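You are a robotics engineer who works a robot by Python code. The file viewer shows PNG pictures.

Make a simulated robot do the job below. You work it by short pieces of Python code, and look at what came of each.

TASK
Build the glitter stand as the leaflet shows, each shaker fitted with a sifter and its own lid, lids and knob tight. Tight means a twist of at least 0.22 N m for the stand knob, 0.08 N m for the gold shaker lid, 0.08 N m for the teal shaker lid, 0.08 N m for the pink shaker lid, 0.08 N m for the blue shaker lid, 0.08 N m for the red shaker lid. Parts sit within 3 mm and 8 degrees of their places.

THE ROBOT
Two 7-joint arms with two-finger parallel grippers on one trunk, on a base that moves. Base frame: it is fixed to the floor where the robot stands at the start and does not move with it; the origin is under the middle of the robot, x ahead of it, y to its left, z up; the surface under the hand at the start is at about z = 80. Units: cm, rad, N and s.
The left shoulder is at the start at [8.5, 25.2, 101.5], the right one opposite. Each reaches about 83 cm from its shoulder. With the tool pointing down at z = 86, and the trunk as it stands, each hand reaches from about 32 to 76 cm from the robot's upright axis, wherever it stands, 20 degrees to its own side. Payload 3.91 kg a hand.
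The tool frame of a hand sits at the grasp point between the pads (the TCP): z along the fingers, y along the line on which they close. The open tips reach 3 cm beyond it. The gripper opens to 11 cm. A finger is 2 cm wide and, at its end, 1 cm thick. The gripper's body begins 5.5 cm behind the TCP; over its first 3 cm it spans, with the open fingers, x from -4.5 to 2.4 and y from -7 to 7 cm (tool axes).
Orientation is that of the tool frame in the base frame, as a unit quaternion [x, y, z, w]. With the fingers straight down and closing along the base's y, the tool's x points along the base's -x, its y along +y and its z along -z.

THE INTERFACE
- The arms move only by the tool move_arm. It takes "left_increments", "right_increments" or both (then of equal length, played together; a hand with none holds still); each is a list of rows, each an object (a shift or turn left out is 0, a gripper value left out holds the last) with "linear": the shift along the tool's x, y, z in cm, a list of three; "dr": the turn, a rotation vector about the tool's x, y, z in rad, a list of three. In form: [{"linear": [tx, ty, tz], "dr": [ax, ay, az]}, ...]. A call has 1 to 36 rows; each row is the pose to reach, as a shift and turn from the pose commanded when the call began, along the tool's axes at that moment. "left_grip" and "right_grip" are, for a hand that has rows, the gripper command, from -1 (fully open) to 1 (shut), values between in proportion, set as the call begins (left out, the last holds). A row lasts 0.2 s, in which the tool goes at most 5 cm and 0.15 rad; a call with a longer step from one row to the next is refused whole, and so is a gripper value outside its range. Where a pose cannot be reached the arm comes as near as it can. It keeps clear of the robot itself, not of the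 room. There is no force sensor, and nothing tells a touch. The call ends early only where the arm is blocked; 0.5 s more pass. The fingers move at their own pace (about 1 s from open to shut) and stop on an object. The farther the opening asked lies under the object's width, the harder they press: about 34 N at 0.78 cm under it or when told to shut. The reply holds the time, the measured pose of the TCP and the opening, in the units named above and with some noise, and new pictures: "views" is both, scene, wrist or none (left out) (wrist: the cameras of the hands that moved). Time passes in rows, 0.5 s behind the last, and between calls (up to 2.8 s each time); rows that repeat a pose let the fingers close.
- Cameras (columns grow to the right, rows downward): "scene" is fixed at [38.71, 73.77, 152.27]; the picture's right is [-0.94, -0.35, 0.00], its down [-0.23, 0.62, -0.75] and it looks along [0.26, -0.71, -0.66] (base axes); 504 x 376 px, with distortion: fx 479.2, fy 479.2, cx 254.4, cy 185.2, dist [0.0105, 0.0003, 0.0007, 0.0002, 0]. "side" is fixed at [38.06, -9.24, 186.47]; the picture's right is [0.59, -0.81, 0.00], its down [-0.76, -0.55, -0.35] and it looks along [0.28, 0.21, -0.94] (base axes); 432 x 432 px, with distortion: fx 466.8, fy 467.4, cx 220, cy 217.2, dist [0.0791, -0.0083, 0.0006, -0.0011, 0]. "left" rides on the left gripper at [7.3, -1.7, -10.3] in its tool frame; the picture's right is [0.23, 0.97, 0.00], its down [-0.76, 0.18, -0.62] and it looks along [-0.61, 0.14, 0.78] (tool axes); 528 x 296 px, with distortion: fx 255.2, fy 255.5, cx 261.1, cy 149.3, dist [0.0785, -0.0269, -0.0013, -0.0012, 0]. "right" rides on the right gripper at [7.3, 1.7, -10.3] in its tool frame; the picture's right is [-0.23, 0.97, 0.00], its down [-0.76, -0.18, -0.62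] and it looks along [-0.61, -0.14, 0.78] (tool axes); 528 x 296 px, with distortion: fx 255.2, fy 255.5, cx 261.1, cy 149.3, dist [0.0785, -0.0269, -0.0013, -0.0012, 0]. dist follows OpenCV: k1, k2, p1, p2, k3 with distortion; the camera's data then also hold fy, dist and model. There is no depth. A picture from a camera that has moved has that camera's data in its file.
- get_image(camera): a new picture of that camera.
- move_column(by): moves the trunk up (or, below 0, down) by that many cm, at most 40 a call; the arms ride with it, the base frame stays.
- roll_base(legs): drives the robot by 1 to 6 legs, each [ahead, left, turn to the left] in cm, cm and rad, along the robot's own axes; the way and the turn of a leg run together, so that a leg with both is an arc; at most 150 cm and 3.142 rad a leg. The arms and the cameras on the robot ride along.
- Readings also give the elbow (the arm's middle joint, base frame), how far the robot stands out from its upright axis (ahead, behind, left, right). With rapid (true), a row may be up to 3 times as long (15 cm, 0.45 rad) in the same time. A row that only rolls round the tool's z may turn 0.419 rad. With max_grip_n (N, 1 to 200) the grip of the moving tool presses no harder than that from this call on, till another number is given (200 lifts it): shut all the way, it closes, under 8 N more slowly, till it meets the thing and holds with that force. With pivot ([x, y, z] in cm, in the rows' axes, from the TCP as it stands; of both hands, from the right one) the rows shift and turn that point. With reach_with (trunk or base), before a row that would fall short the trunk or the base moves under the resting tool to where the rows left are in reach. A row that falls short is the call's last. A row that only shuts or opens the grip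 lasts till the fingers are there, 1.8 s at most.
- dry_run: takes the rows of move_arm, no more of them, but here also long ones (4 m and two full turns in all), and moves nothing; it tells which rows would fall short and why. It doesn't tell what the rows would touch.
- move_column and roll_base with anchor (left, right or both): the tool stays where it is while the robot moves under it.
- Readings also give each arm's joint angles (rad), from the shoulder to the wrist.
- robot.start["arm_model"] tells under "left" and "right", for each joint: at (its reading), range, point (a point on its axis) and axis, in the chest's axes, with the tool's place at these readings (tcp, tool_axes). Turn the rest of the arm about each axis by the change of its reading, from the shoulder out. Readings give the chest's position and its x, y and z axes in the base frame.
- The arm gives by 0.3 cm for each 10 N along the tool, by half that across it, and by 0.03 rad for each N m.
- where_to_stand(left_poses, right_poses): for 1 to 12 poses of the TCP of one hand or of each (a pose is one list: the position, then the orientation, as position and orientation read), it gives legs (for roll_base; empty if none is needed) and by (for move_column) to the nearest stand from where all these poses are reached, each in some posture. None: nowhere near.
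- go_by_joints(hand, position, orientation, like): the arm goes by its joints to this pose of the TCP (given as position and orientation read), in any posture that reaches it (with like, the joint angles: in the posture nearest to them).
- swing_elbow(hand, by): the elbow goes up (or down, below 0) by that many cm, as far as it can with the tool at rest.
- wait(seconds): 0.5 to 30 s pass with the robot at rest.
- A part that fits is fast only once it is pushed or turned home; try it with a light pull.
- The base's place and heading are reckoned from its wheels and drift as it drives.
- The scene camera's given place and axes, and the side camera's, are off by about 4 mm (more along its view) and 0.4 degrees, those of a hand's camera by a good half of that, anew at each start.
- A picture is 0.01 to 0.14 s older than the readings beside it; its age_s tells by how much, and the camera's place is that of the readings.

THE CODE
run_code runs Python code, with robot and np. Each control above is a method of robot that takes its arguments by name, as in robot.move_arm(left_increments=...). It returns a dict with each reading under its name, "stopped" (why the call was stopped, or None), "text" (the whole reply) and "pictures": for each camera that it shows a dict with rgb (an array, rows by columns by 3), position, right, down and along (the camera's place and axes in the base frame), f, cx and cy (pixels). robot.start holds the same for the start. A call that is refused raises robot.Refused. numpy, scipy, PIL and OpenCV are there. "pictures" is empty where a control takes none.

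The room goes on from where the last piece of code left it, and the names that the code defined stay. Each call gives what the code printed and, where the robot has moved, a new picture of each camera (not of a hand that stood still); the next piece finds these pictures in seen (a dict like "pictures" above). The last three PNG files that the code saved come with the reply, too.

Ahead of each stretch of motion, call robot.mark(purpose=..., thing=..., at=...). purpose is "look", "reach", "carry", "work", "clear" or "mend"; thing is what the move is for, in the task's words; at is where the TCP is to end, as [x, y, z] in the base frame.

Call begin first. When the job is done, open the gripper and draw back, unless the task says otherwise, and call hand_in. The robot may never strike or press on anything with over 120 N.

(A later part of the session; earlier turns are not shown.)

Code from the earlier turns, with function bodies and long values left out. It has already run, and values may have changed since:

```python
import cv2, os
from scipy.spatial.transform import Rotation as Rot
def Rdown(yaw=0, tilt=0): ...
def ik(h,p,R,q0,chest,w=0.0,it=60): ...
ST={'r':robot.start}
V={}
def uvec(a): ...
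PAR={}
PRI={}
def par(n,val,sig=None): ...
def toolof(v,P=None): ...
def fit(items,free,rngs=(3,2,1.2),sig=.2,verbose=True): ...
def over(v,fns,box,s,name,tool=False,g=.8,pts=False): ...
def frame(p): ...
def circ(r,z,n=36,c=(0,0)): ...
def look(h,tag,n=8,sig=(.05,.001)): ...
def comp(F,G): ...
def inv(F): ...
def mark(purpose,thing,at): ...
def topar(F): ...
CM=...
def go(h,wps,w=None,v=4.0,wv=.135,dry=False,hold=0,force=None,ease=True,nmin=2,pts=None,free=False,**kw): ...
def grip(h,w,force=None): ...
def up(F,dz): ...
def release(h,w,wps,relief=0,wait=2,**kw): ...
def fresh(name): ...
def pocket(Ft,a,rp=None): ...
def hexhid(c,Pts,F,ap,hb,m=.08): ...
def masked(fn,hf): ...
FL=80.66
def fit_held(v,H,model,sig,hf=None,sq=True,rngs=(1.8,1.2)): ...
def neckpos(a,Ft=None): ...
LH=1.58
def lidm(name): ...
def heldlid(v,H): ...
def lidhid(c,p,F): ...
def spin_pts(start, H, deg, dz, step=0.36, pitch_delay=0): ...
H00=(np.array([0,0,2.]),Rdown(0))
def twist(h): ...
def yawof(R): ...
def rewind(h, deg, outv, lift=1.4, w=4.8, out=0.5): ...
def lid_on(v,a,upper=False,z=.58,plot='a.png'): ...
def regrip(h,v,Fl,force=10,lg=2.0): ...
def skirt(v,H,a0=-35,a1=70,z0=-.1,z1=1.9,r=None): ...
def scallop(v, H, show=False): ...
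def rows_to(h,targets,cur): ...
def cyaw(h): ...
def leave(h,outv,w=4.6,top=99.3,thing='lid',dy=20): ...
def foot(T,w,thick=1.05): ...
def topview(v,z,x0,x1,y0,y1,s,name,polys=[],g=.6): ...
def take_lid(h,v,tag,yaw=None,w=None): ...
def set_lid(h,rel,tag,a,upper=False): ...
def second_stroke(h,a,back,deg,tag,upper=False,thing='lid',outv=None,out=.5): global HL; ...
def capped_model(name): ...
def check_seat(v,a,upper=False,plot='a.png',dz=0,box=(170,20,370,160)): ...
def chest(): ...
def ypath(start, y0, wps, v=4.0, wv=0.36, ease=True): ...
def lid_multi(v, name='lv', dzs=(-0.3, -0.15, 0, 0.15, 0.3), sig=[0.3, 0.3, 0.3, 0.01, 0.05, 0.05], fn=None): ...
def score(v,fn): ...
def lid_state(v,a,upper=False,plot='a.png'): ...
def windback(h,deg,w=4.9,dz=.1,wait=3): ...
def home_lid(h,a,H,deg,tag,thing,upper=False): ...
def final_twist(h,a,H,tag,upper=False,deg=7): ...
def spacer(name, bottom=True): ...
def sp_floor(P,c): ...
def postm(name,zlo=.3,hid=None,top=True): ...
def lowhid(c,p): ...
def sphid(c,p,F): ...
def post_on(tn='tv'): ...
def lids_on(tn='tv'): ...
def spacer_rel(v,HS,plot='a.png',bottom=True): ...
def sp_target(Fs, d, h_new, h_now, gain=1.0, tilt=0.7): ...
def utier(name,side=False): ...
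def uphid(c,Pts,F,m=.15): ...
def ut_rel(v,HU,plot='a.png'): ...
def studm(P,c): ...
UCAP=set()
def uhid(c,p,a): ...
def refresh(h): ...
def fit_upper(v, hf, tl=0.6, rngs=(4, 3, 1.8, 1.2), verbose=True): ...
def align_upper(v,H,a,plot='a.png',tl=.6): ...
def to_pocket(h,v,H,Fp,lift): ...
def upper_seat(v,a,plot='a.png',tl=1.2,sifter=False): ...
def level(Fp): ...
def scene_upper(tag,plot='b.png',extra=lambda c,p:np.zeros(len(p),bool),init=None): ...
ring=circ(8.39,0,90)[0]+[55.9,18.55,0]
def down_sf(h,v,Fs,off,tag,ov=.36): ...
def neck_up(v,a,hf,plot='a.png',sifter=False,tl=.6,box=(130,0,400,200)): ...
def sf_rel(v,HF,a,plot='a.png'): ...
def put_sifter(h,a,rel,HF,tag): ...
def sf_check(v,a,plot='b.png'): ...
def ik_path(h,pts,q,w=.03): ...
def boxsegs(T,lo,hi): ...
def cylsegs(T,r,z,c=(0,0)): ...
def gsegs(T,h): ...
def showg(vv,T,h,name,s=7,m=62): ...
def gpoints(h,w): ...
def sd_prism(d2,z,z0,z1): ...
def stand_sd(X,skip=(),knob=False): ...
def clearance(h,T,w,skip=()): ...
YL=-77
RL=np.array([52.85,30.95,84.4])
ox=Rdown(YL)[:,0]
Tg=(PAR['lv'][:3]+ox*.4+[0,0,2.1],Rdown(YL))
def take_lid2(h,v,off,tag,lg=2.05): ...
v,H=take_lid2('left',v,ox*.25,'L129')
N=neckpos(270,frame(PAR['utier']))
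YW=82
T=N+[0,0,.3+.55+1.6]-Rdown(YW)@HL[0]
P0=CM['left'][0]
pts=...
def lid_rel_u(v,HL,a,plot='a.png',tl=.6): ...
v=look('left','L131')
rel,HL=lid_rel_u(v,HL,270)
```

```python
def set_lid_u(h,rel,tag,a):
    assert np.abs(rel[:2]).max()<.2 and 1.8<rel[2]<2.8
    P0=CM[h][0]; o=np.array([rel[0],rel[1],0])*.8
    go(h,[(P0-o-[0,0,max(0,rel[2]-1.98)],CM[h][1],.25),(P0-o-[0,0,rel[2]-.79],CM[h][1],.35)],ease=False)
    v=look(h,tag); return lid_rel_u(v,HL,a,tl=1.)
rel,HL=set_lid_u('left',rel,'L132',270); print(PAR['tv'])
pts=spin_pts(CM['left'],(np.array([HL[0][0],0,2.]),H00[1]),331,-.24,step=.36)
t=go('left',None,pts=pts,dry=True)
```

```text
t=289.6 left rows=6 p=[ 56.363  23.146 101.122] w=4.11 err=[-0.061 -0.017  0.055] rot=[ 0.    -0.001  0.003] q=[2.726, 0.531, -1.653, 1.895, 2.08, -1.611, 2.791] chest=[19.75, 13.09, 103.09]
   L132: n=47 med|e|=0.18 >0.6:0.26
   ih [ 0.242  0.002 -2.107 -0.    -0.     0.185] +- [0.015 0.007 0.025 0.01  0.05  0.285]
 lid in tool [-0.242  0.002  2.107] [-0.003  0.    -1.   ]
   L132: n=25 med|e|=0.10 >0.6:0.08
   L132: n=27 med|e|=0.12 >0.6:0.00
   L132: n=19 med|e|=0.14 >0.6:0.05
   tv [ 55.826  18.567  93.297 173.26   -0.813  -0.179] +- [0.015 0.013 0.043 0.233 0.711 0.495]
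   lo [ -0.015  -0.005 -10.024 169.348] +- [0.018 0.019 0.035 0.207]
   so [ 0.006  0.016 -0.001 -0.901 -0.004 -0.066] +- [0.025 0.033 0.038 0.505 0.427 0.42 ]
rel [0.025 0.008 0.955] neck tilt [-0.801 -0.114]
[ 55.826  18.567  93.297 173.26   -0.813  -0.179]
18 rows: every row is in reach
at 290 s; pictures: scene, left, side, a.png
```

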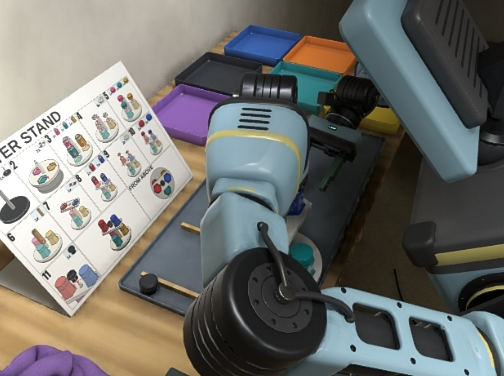

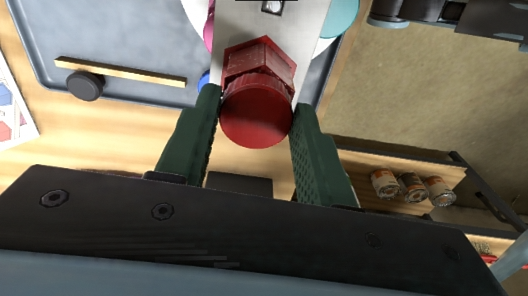

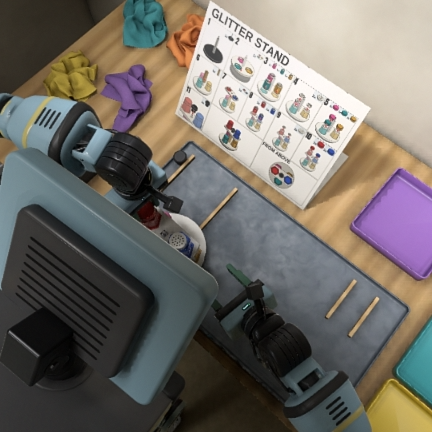

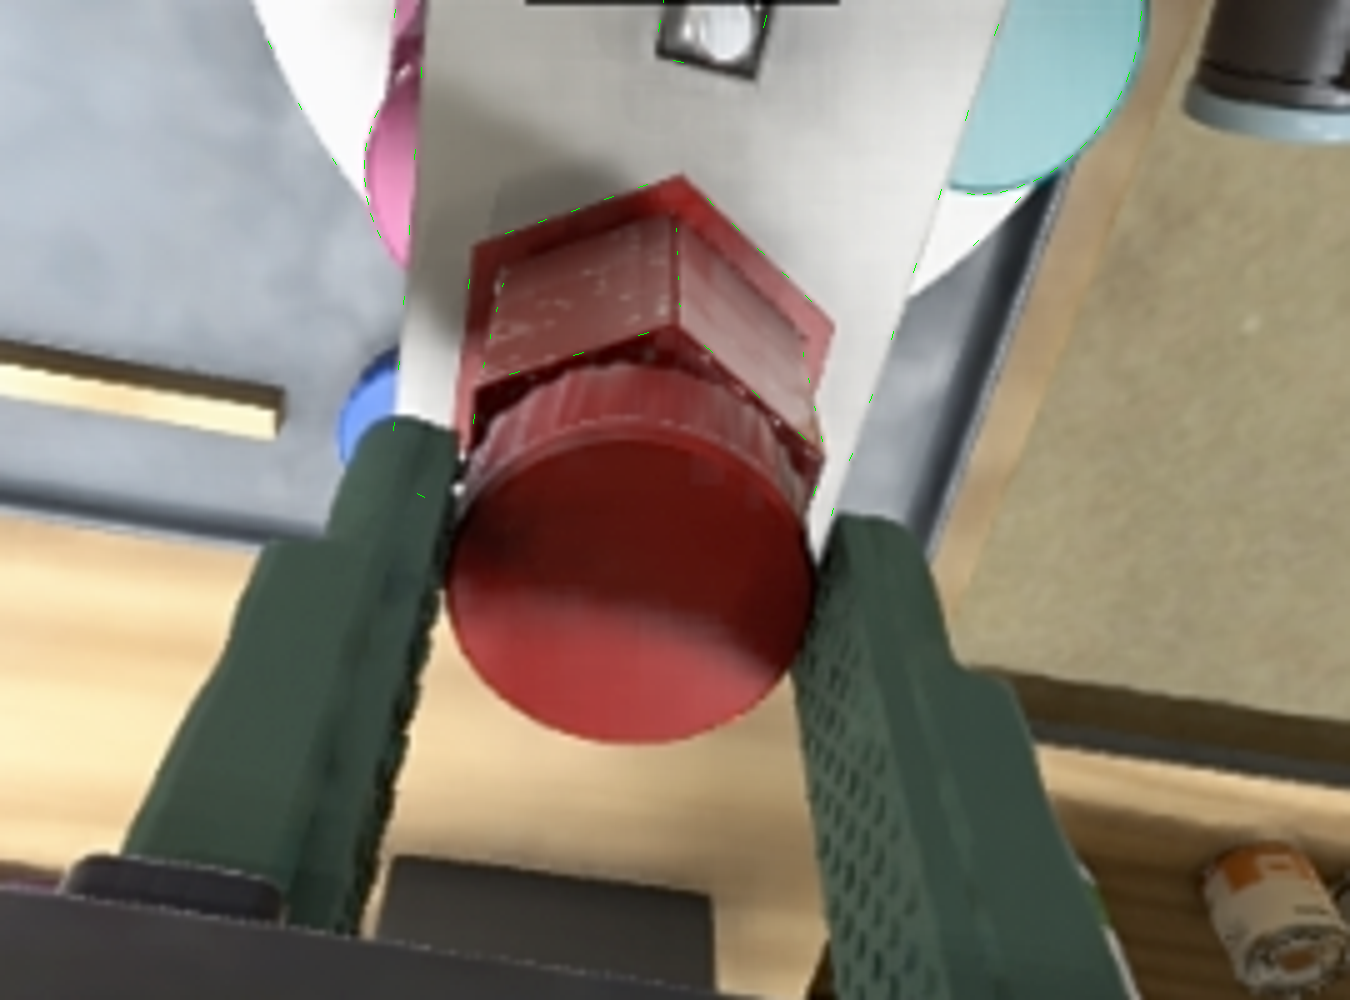

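```python
st=up(CM['left'],-.07); Hc=(np.array([HL[0][0],0,2.]),H00[1])
pts=[st]+spin_pts(st,Hc,331,-.2,step=.36)
mark('work','red shaker lid',pts[-1][0])
go('left',None,pts=pts,rapid=True); print('twist',twist('left'))
v=look('left','L133'); rel,HL=lid_rel_u(v,HL,270,tl=1.); print(scallop(V['L132'],HL[0]),scallop(v,HL[0]))
```

```text
t=293.8 left rows=19 p=[ 56.5    23.185 100.745] w=4.1 err=[-0.044  0.009 -0.053] rot=[-0.002  0.001 -0.007] q=[2.435, 0.515, -1.323, 1.901, 1.92, -1.841, -2.889] chest=[19.67, 12.97, 103.1]
twist -0.007226090205043874
   L133: n=48 med|e|=0.16 >0.6:0.15
   ih [ 0.257  0.005 -2.054  0.     0.001  0.119] +- [0.014 0.007 0.025 0.01  0.05  0.253]
 lid in tool [-0.257  0.005  2.054] [-0.002 -0.    -1.   ]
   L133: n=32 med|e|=0.13 >0.6:0.03
   L133: n=25 med|e|=0.15 >0.6:0.00
   L133: n=16 med|e|=0.33 >0.6:0.31
   tv [ 55.8    18.545  93.345 172.708  -1.372   0.194] +- [0.016 0.011 0.04  0.213 0.568 0.433]
   lo [  0.02   -0.002 -10.033 169.598] +- [0.017 0.021 0.033 0.271]
   so [ 0.006 -0.01  -0.006 -2.284 -0.002  0.076] +- [0.026 0.032 0.039 0.6   0.426 0.408]
rel [-0.008 -0.005  0.638] neck tilt [-1.38   0.119]
(1.4, 6.0) (2.2, 6.2)
at 294 s; pictures: scene, left, side, a.png
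```

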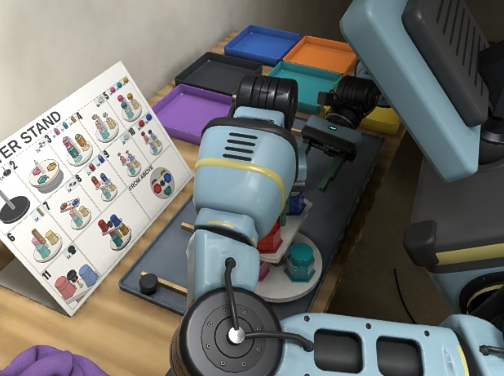

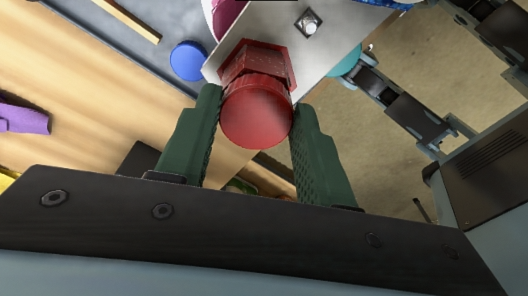

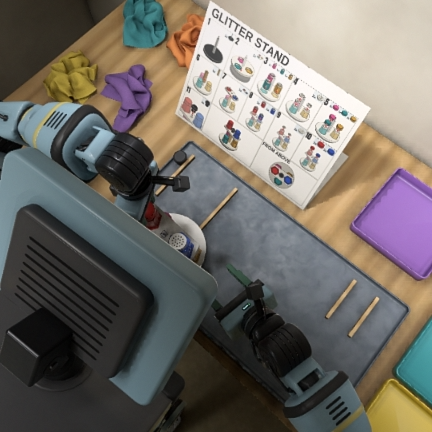

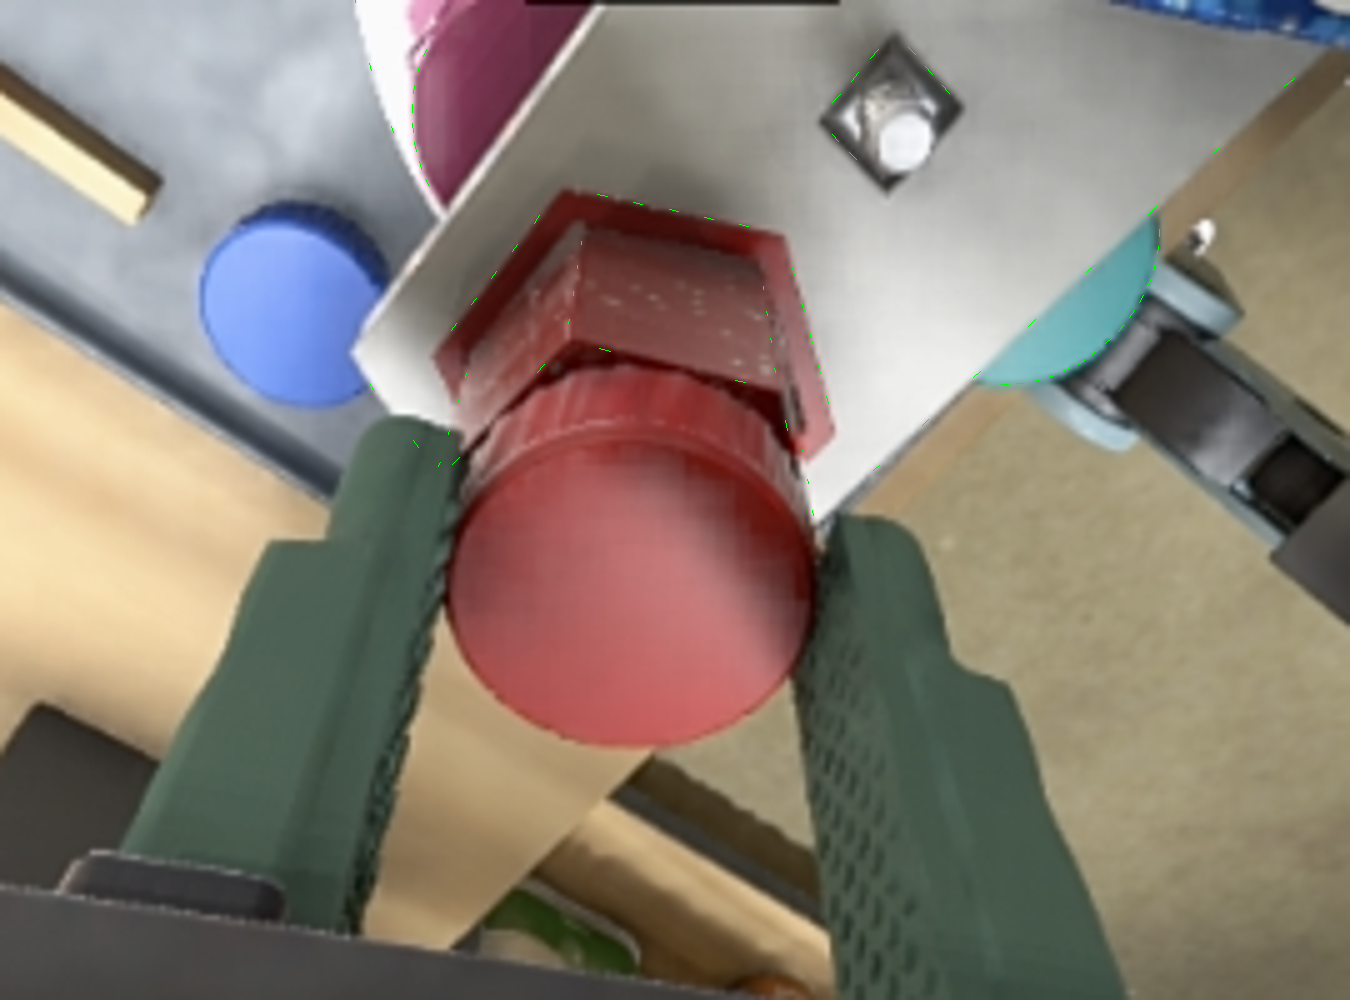

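```python
def lid_state(v,a,upper=True,plot='a.png',tl=.8):
    Fg=pocket(frame(PAR['utier']),a); hh=lambda c,p:hexhid(c,p,Fg,2.1,6.4,.35)|uhid(c,p,a)
    fn,fl=fit_upper(v,hh,tl,verbose=False); par('lz',[.63],[.06])
    par('so',[0,0,0,-2,0,0],[.05,.05,.04,2,1.,1.])
    Fsh=lambda P: comp(up(pocket(frame(P['tv']),a),.05),frame(P['so']))
    fs=masked(lambda P,c:capped_model('_c')({**P,'_c':topar(Fsh(P))},c),lambda c,p:uhid(c,p,a))
    fit([(v,fn),(v,fl),(v,fs)],['tv','lo','so','lz'],(3,1.8,1.2))
    Fl=comp(Fsh(PAR),(np.array([0,0,5.58+PAR['lz'][0]]),np.eye(3))); H=comp(inv(toolof(v)),Fl); print('  lid in tool',H[0])
    if plot: over(v,[fn,fl,fs],(130,0,400,200),5,plot)
    return Fl,H
def windback2(h,deg,H,shift=(0,0,.08),w=5.0):
    st=CM[h]; C=comp(st,(np.array([H[0][0],0,0]),np.eye(3)))[0]+np.array(shift)
    n=int(np.ceil(np.radians(deg)/.36))+1; wg=np.ones(n); wg[0]=wg[-1]=.5; s=np.cumsum(wg)/wg.sum()
    pts=[st]*3+[(st[0]+(C-st[0])*min(1,u*2),Rot.from_euler('z',deg*u,degrees=True).as_matrix()@st[1]) for u in s]
    return go(h,None,pts=pts,w=w,rapid=True)
mark('reach','red shaker lid',CM['left'][0])
windback2('left',92,HL,(0,-.08,.05))
v=look('left','L134'); Fl,H=lid_state(v,270)
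```

```text
t=296.2 left rows=9 p=[ 56.28   23.455 100.731] w=4.98 err=[-0.173  0.119 -0.116] rot=[0.    0.001 0.   ] q=[2.604, 0.539, -1.518, 1.906, 2.011, -1.7, -1.333] chest=[19.75, 13.04, 103.16]
   L134: n=19 med|e|=0.05 >0.6:0.00
   L134: n=50 med|e|=0.11 >0.6:0.06
   L134: n=68 med|e|=0.20 >0.6:0.06
   tv [ 55.708  18.645  93.373 172.491   0.206  -0.166] +- [0.013 0.013 0.032 0.156 0.31  0.475]
   lo [  0.029   0.017 -10.009 169.352] +- [0.015 0.017 0.032 0.117]
   so [-0.003  0.003 -0.009 -1.726  0.039  0.107] +- [0.025 0.032 0.036 0.431 0.382 0.481]
   lz [0.624] +- [0.042]
  lid in tool [0.    0.081 1.895]
at 296 s; pictures: scene, left, side, a.png
```

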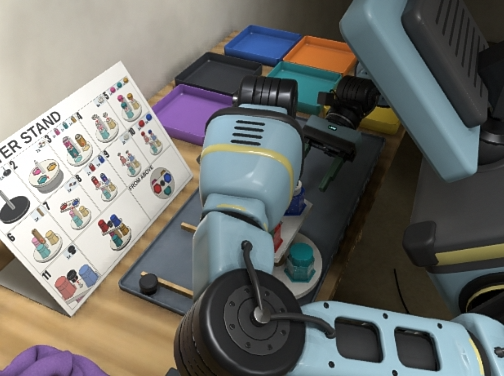

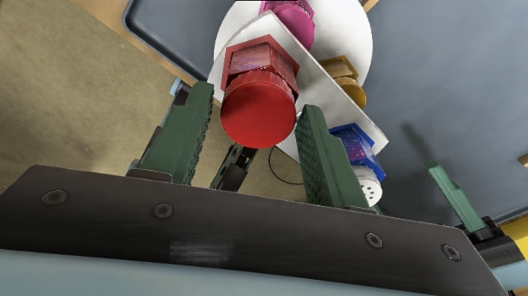

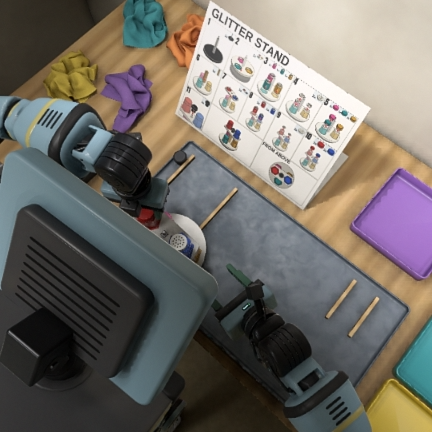

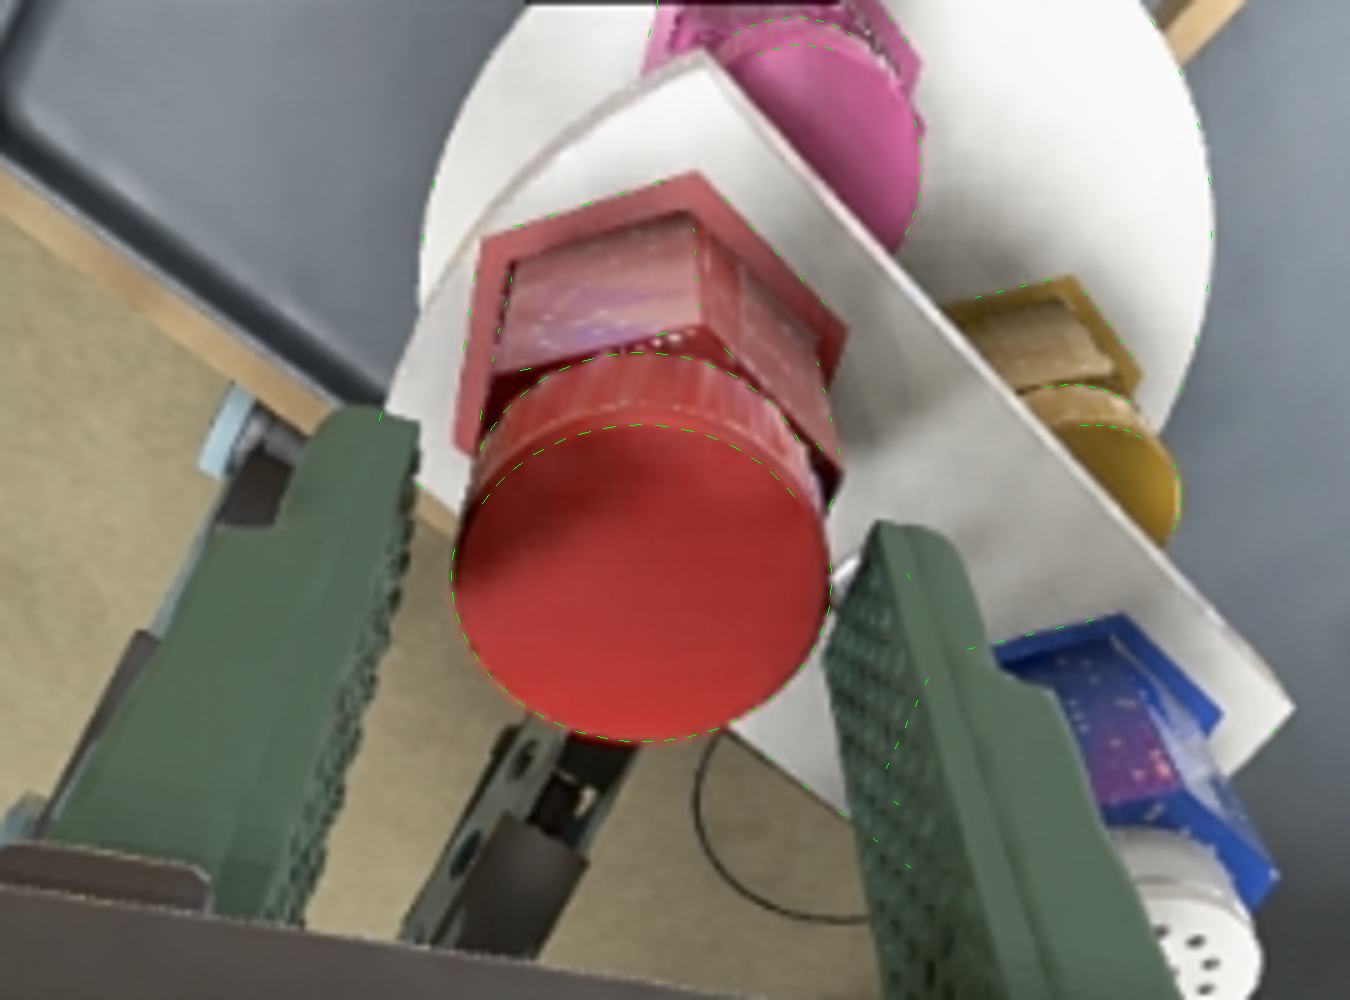

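```python
def home_lid_u(h,a,H,deg,tag,thing,play):
    mark('work',thing,CM[h][0])
    st=(CM[h][0]+CM[h][1]@[0,H[0][1]*.8,0],CM[h][1]); go(h,None,pts=[st],w=0,force=10)
    v=look(h,tag+'a'); Hc=(np.array([H[0][0],0,H[0][2]]),H00[1]); s0=scallop(v,Hc[0]); t0=twist(h)
    tang=uvec(PAR['utier'][3]+a-90)*np.radians(play)*4.8
    pts=spin_pts(CM[h],Hc,deg,-.06,step=.25); pts=[(p+tang*(i+1)/len(pts),R) for i,(p,R) in enumerate(pts)]
    go(h,None,pts=pts,rapid=True); t1=twist(h); PAR['utier'][3]-=play
    v=look(h,tag+'b'); Fl,H=lid_state(v,a); print('knurl phase',s0,scallop(v,H[0]),'twist',t0,t1); return v,H
PAR['utier'][:]=[55.78,18.6,93.38,172.5,0,0]
v,H=home_lid_u('left',270,H,66,'L135','red shaker lid',2.8)
```

```text
t=297.1 left rows=1 p=[ 56.417  23.256 100.685] w=4.07 err=[-0.061 -0.02  -0.163] rot=[0.001 0.002 0.002] q=[2.602, 0.538, -1.517, 1.904, 2.011, -1.702, -1.332] chest=[19.75, 13.04, 103.16]
t=298.7 left rows=6 p=[ 56.694  23.338 100.861] w=4.12 err=[-0.017  0.093  0.074] rot=[ 0.006 -0.001  0.008] q=[2.471, 0.52, -1.374, 1.897, 1.934, -1.81, -2.438] chest=[19.74, 13.01, 103.4]
   L135b: n=37 med|e|=0.09 >0.6:0.03
   L135b: n=10 med|e|=0.09 >0.6:0.00
   L135b: n=63 med|e|=0.15 >0.6:0.05
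   tv [ 55.844  18.645  93.464 168.962  -0.133  -0.096] +- [0.013 0.008 0.028 0.155 0.502 0.365]
   lo [  0.001   0.01  -10.014 169.287] +- [0.022 0.026 0.033 0.702]
   so [ 0.012  0.019  0.01  -2.372 -0.261 -0.125] +- [0.029 0.023 0.035 0.434 0.513 0.439]
   lz [0.653] +- [0.039]
  lid in tool [ 0.06  -0.008  1.914]
knurl phase (3.8, 7.4) (3.3, 8.9) twist 0.00238030751156955 0.007657530856029147
at 299 s; pictures: scene, left, side, a.png
```

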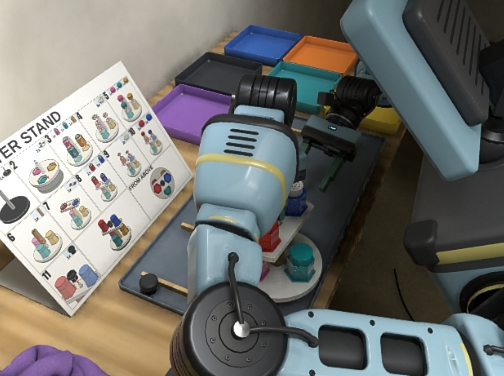

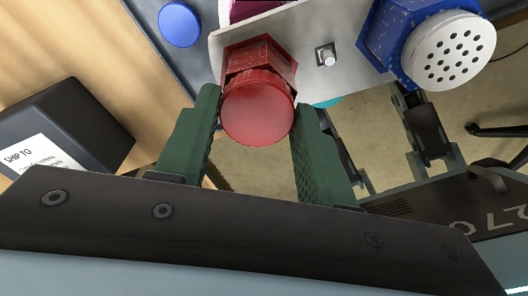

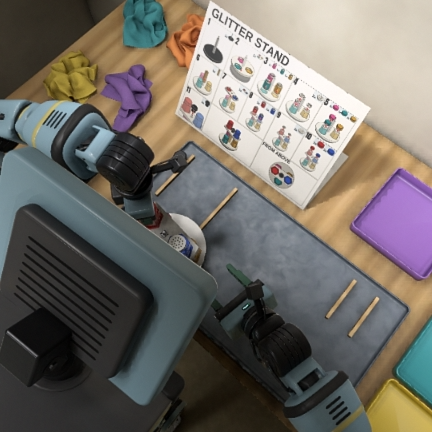

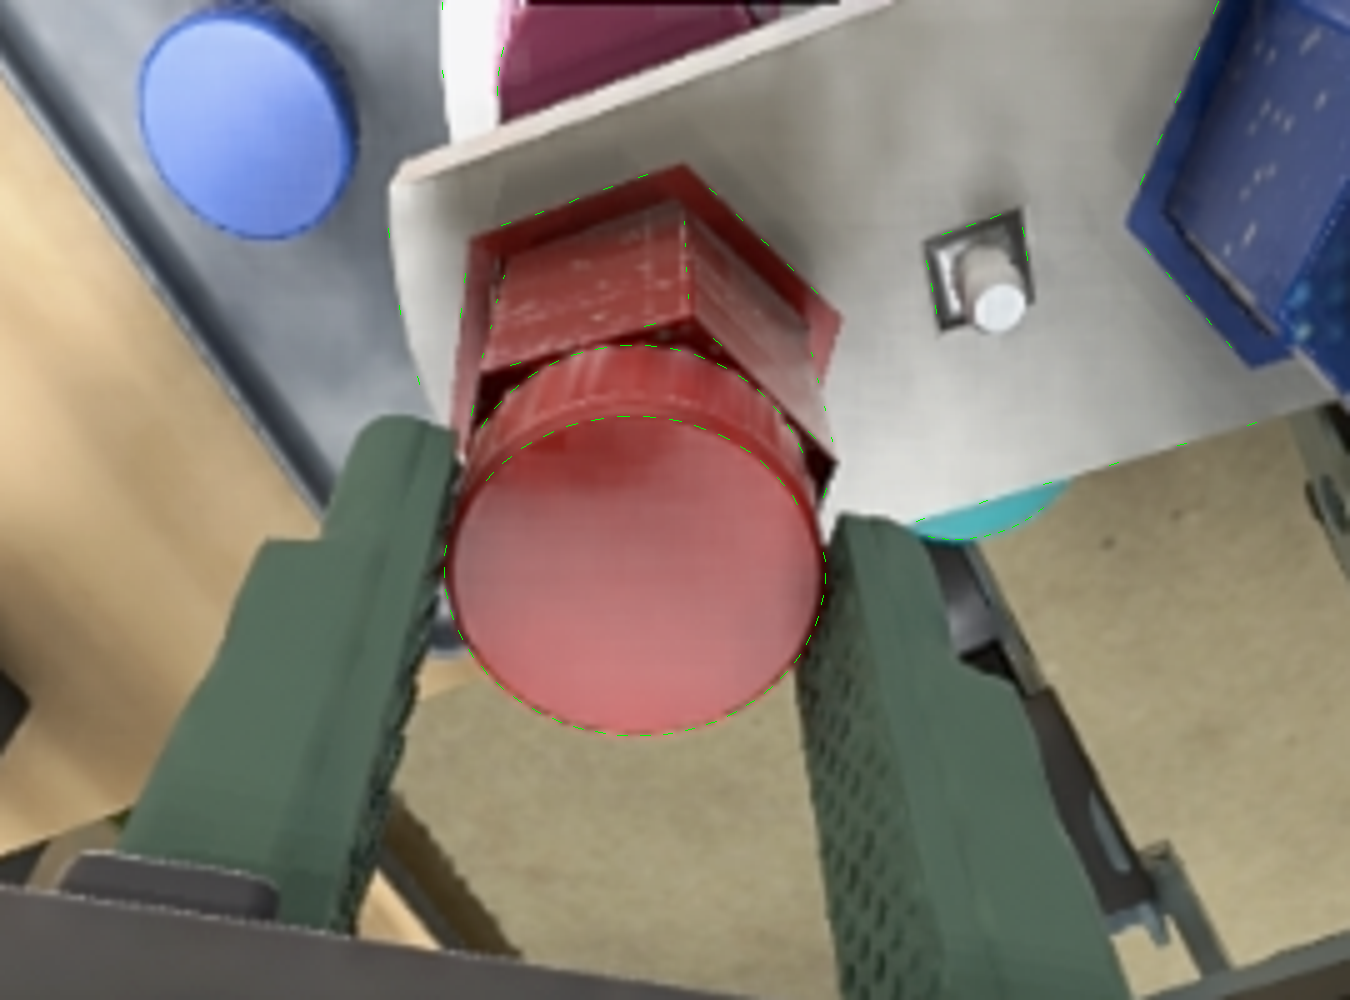

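```python
PAR['utier'][:]=[55.82,18.62,93.39,169.0,0,0]
def final_twist_u(h,a,H,tag,deg=7):
    st=CM[h]; Hc=(np.array([H[0][0],0,H[0][2]]),H00[1]); t0=twist(h)
    go(h,None,pts=[st,st]+spin_pts(st,Hc,deg,0,step=.1),w=0,force=20,rapid=True)
    v=look(h,tag); Fl,H=lid_state(v,a,plot='b.png'); print('knurl phase',scallop(v,H[0]),'twist',t0,twist(h)); return v,H
v,H=final_twist_u('left',270,H,'L136')
```

```text
t=299.9 left rows=5 p=[ 56.711  23.278 100.865] w=4.09 err=[-0.005  0.027  0.078] rot=[-0.001  0.     0.013] q=[2.454, 0.522, -1.353, 1.897, 1.927, -1.819, -2.553] chest=[19.75, 12.99, 103.39]
   L136: n=34 med|e|=0.08 >0.6:0.00
   L136: n=16 med|e|=0.10 >0.6:0.00
   L136: n=59 med|e|=0.13 >0.6:0.05
   tv [ 55.821  18.542  93.457 168.807   0.038  -0.014] +- [0.015 0.007 0.033 0.167 0.515 0.375]
   lo [ -0.005  -0.004 -10.014 169.054] +- [0.019 0.025 0.032 0.463]
   so [-0.016  0.007  0.011 -2.798 -0.128  0.028] +- [0.031 0.023 0.036 0.49  0.524 0.45 ]
   lz [0.654] +- [0.039]
  lid in tool [0.075 0.    1.91 ]
knurl phase (11.3, 7.6) twist 0.007657530856029147 0.01261768508290073
at 300 s; pictures: scene, left, side, b.png
```

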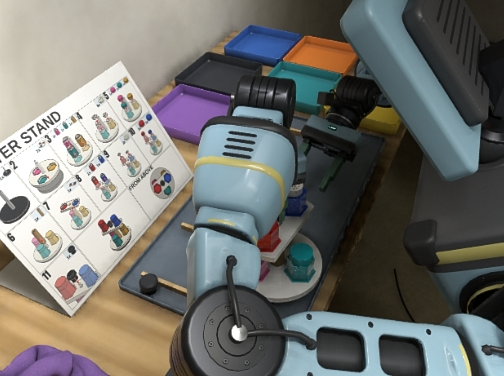

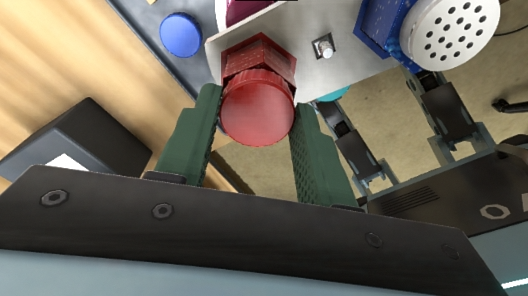

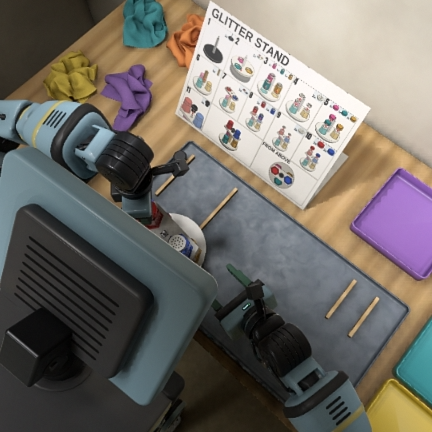

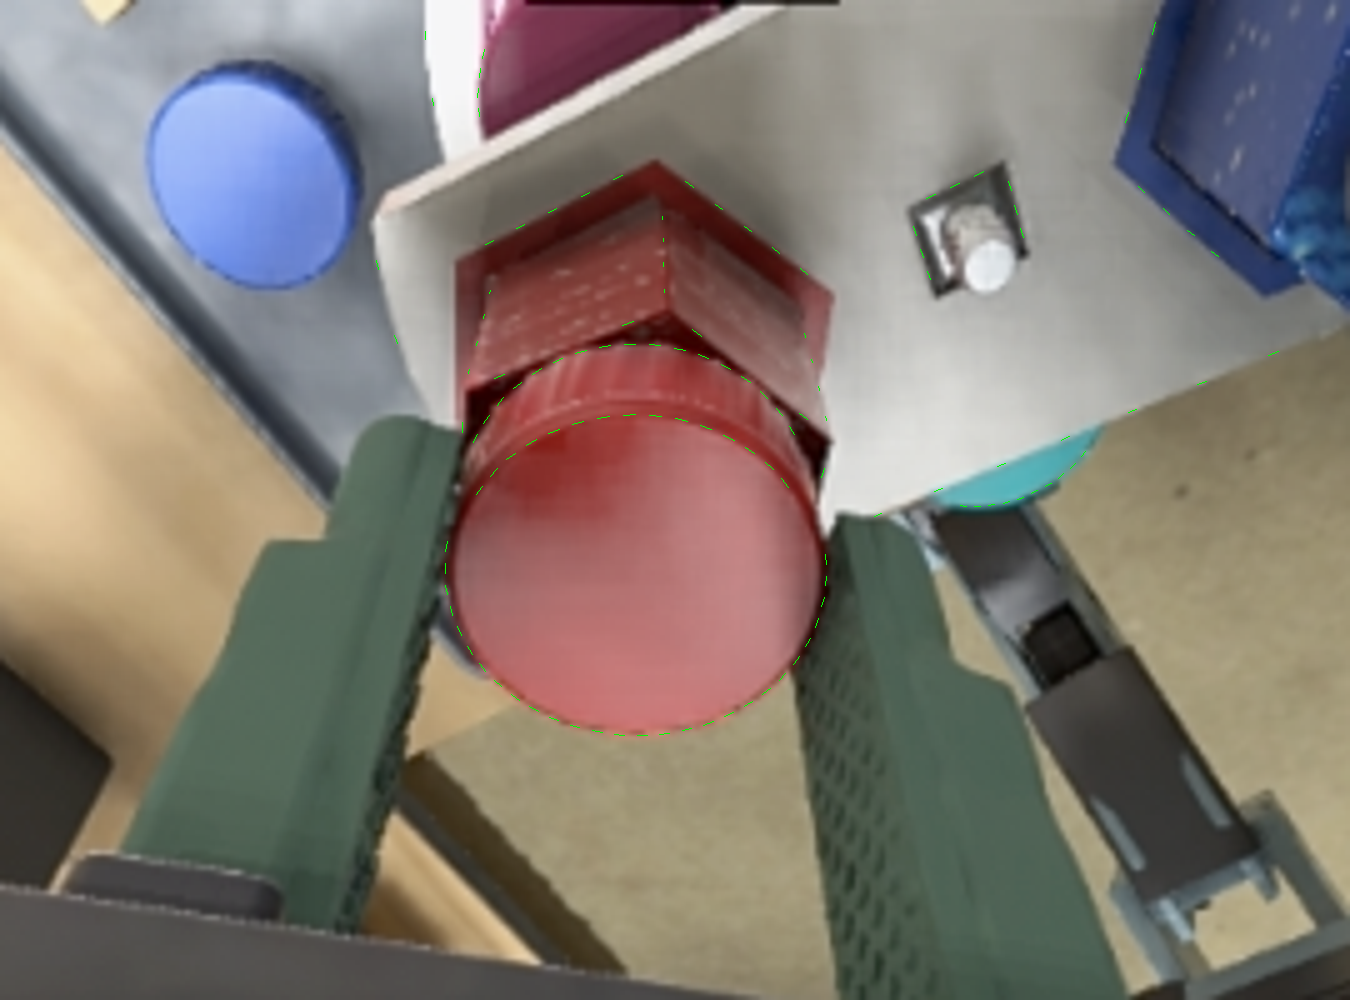

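```python
UCAP.add('red'); PAR['utier'][:]=[55.82,18.58,93.39,168.8,0,0]
res=[]
for t in ['L128','L129','L130','L133','L135b','L136','L125']:
    vv=V[t]; par('lv',[61.15,30.15,FL+LH,0,0,0],[.4,.4,.06,.01,.05,.05])
    try: fit([(vv,lidm('lv'))],['lv'],(4,3,1.8,1.2),verbose=False); print(t,PAR['lv'][:3])
    except Exception as e: print(t,e)
vv=V['L133']; par('lv',[61.15,30.15,FL+LH,0,0,0],[.4,.4,.06,.01,.05,.05]); fit([(vv,lidm('lv'))],['lv'],(4,3,1.8,1.2),verbose=False)
BL=PAR['lv'][:3]+[0,0,2.05]
topview(vv,81.95,56,70,25,36,80,'a.png',foot((BL,Rdown(90)),4.6)+[circ(2.067,0,40)[0]+BL],g=.8)
for ty in(168.8,172.6):
    PAR['utier'][3]=ty
    for yw in(88,92,96):
        for o in(0,-.3): R=Rdown(yw); print(ty,yw,o,clearance('left',(BL+R[:,0]*o,R),4.6))
PAR['utier'][3]=168.8
q=ST['r']['left_joint angles']; print(ik('left',BL,Rdown(92),[2.3,.7,-1.55,2.,1.7,-1.6,2.7],chest(),0)[:3])
```

```text
L128 [61.088 30.231 82.249]
L129 [61.035 30.141 82.237]
L130 [60.988 30.184 82.247]
L133 [61.189 30.118 82.251]
L135b [61.251 30.264 82.194]
L136 [61.178 30.186 82.25 ]
L125 [60.963 30.18  82.222]
168.8 88 0 {'body': 1.52, 'box': 6.63, 'cam': 0.37, 'wrist': 1.94, 'fing': 2.49}
168.8 88 -0.3 {'body': 1.82, 'box': 6.86, 'cam': 0.32, 'wrist': 2.14, 'fing': 2.78}
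168.8 92 0 {'body': 1.15, 'box': 6.42, 'cam': 0.78, 'wrist': 1.94, 'fing': 2.27}
168.8 92 -0.3 {'body': 1.45, 'box': 6.64, 'cam': 0.71, 'wrist': 2.13, 'fing': 2.56}
168.8 96 0 {'body': 0.77, 'box': 6.21, 'cam': 1.18, 'wrist': 1.94, 'fing': 2.06}
168.8 96 -0.3 {'body': 1.06, 'box': 6.41, 'cam': 1.09, 'wrist': 2.12, 'fing': 2.35}
172.6 88 0 {'body': 1.52, 'box': 6.65, 'cam': 0.79, 'wrist': 1.94, 'fing': 2.49}
172.6 88 -0.3 {'body': 1.82, 'box': 6.94, 'cam': 0.77, 'wrist': 2.14, 'fing': 2.78}
172.6 92 0 {'body': 1.15, 'box': 6.48, 'cam': 1.2, 'wrist': 1.94, 'fing': 2.27}
172.6 92 -0.3 {'body': 1.45, 'box': 6.77, 'cam': 1.16, 'wrist': 2.13, 'fing': 2.56}
172.6 96 0 {'body': 0.77, 'box': 6.3, 'cam': 1.61, 'wrist': 1.94, 'fing': 2.06}
172.6 96 -0.3 {'body': 1.06, 'box': 6.58, 'cam': 1.54, 'wrist': 2.12, 'fing': 2.35}
(array([ 2.236,  0.731, -1.615,  1.965,  1.613, -1.551,  2.84 ]), np.float64(2.703255899618913e-07), np.float64(3.798394895920754e-09))
at 300 s; pictures: a.png
```

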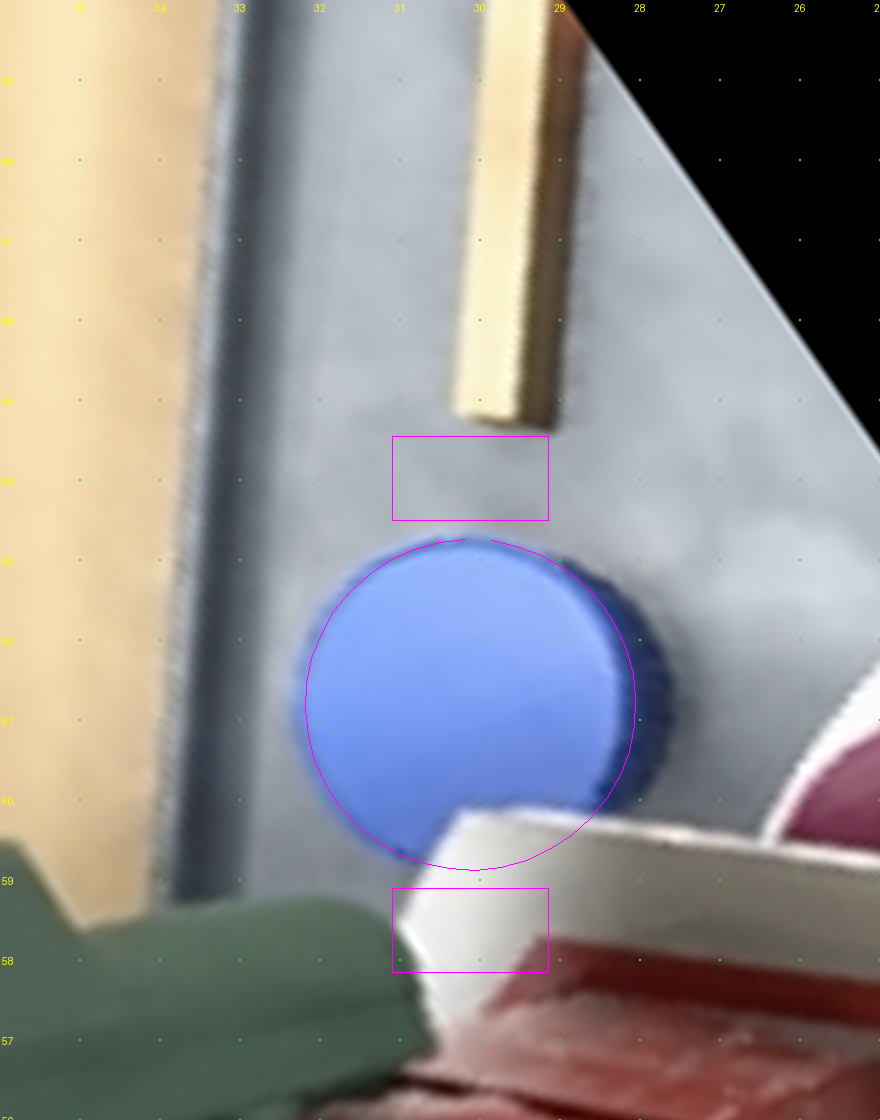

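```python
def cyaw(h):
    y=yawof(CM[h][1]); j7=ST['r'][h+'_joint angles'][6]
    ref=(-6.5-np.degrees(j7+1.57)) if h=='right' else (7.4+np.degrees(j7-1.6))
    return y+360*np.round((ref-y)/360)
P0=CM['left'][0]; R0=CM['left'][1]; y0=cyaw('left'); print(y0)
mark('clear','red shaker lid',P0+[0,0,2.2])
release('left',4.7,[(P0+[0,0,2.2],R0,1.1)],relief=0,wait=3)
v=look('left','L137'); Fl,H=lid_state(v,270,plot='b.png')
BL=np.array([61.15,30.15,84.35]); YB=92
pts=ypath(CM['left'],y0,[([59,27.5,104],-110),([62,31.3,101.5],55),(BL+[.9,1,12],YB-3),(BL+[.5,.5,3.2],YB,2.2)],v=3.5,wv=.36)
print([min(clearance('left',T_,4.7).values()) for T_ in pts])
t=go('left',None,pts=pts,dry=True); assert 'every row is in reach' in t
```

```text
-230.00000000000003
t=301.8 left rows=7 p=[ 56.685  23.444 103.044] w=4.66 err=[-0.031  0.193  0.057] rot=[-0.001 -0.001  0.004] q=[2.484, 0.508, -1.323, 1.859, 1.958, -1.859, -2.567] chest=[19.75, 12.99, 103.39]
   L137: n=26 med|e|=0.11 >0.6:0.00
   L137: n=19 med|e|=0.21 >0.6:0.11
   L137: n=77 med|e|=0.26 >0.6:0.18
   tv [ 55.847  18.715  93.382 170.609  -1.09    0.184] +- [0.016 0.01  0.04  0.217 0.583 0.442]
   lo [ -0.004  -0.    -10.023 168.742] +- [0.02  0.026 0.034 0.419]
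   so [-0.02   0.013 -0.027 -2.321 -0.184  0.464] +- [0.034 0.025 0.036 0.514 0.572 0.518]
   lz [0.573] +- [0.042]
  lid in tool [-0.112  0.009  4.379]
[1.26, 1.51, 1.77, 1.95, 2.09, 2.79, 2.87, 2.59, 2.31, 2.55, 2.93, 3.62, 4.87, 6.23, 5.47, 4.16, 3.39, 2.5, 2.33, 1.75, 1.68]
21 rows: every row is in reach
at 302 s; pictures: scene, left, side, b.png
```

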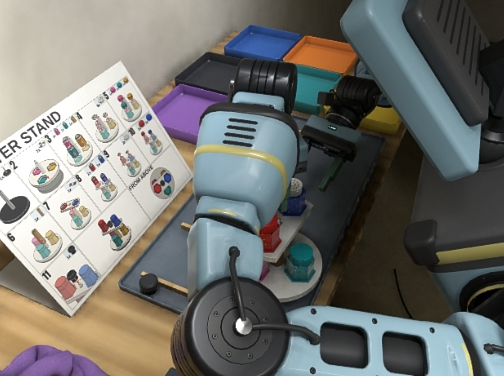

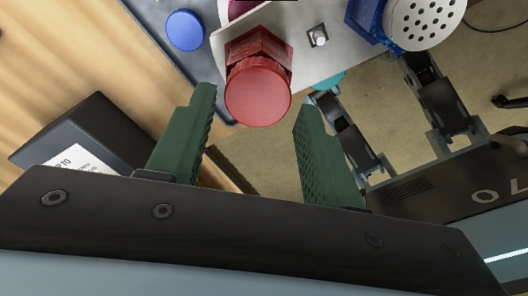

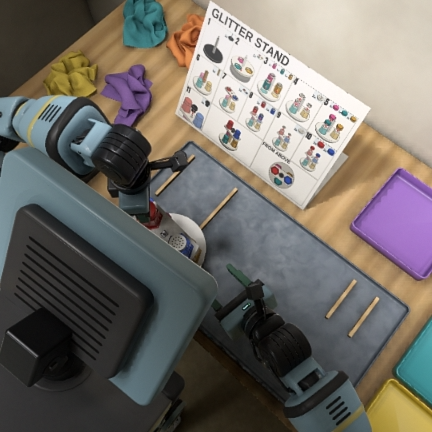

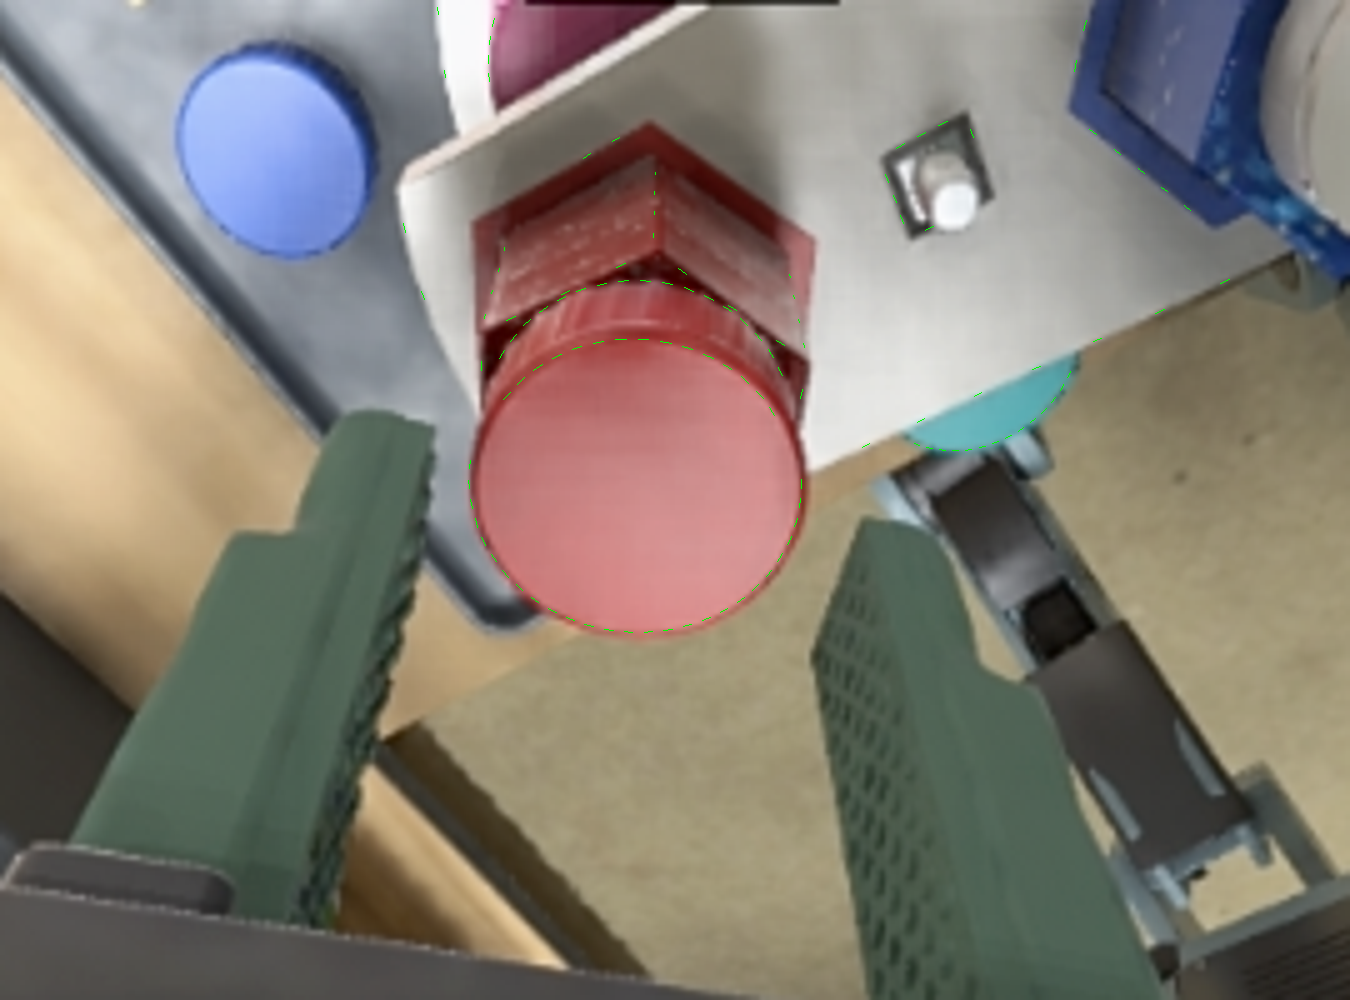

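```python
PAR['utier'][:]=[55.82,18.6,93.39,170.6,0,0]
mark('reach','blue shaker lid',BL)
go('left',None,pts=pts,rapid=True)
v=look('left','L138')
par('lv',[BL[0],BL[1],FL+LH,0,0,0],[.4,.4,.08,.01,.05,.05]); fit([(v,lidm('lv'))],['lv'],(6,3,1.8,1.2))
Tg=(PAR['lv'][:3]+[-.08,.15,2.15],Rdown(YB)); print(Tg[0],clearance('left',Tg,4.66))
topview(v,81.95,56,68,25,35,80,'a.png',foot(Tg,4.66)+[ring],g=.8)
over(v,[lidm('lv')],(100,0,440,200),4,'b.png')
```

```text
t=306.4 left rows=21 p=[61.576 30.587 87.474] w=4.66 err=[-0.074 -0.063 -0.076] rot=[0.002 0.001 0.004] q=[2.578, 0.693, -1.934, 1.939, 1.826, -1.377, 2.777] chest=[19.87, 12.93, 103.22]
   L138: n=51 med|e|=0.16 >0.6:0.08
   lv [61.151 30.088 82.218 -0.     0.001  0.001] +- [0.009 0.015 0.034 0.01  0.05  0.05 ]
[61.071 30.238 84.368] {'body': 1.25, 'box': 6.55, 'cam': 0.85, 'wrist': 2.02, 'fing': 2.36}
at 306 s; pictures: scene, left, side, a.png, b.png
```

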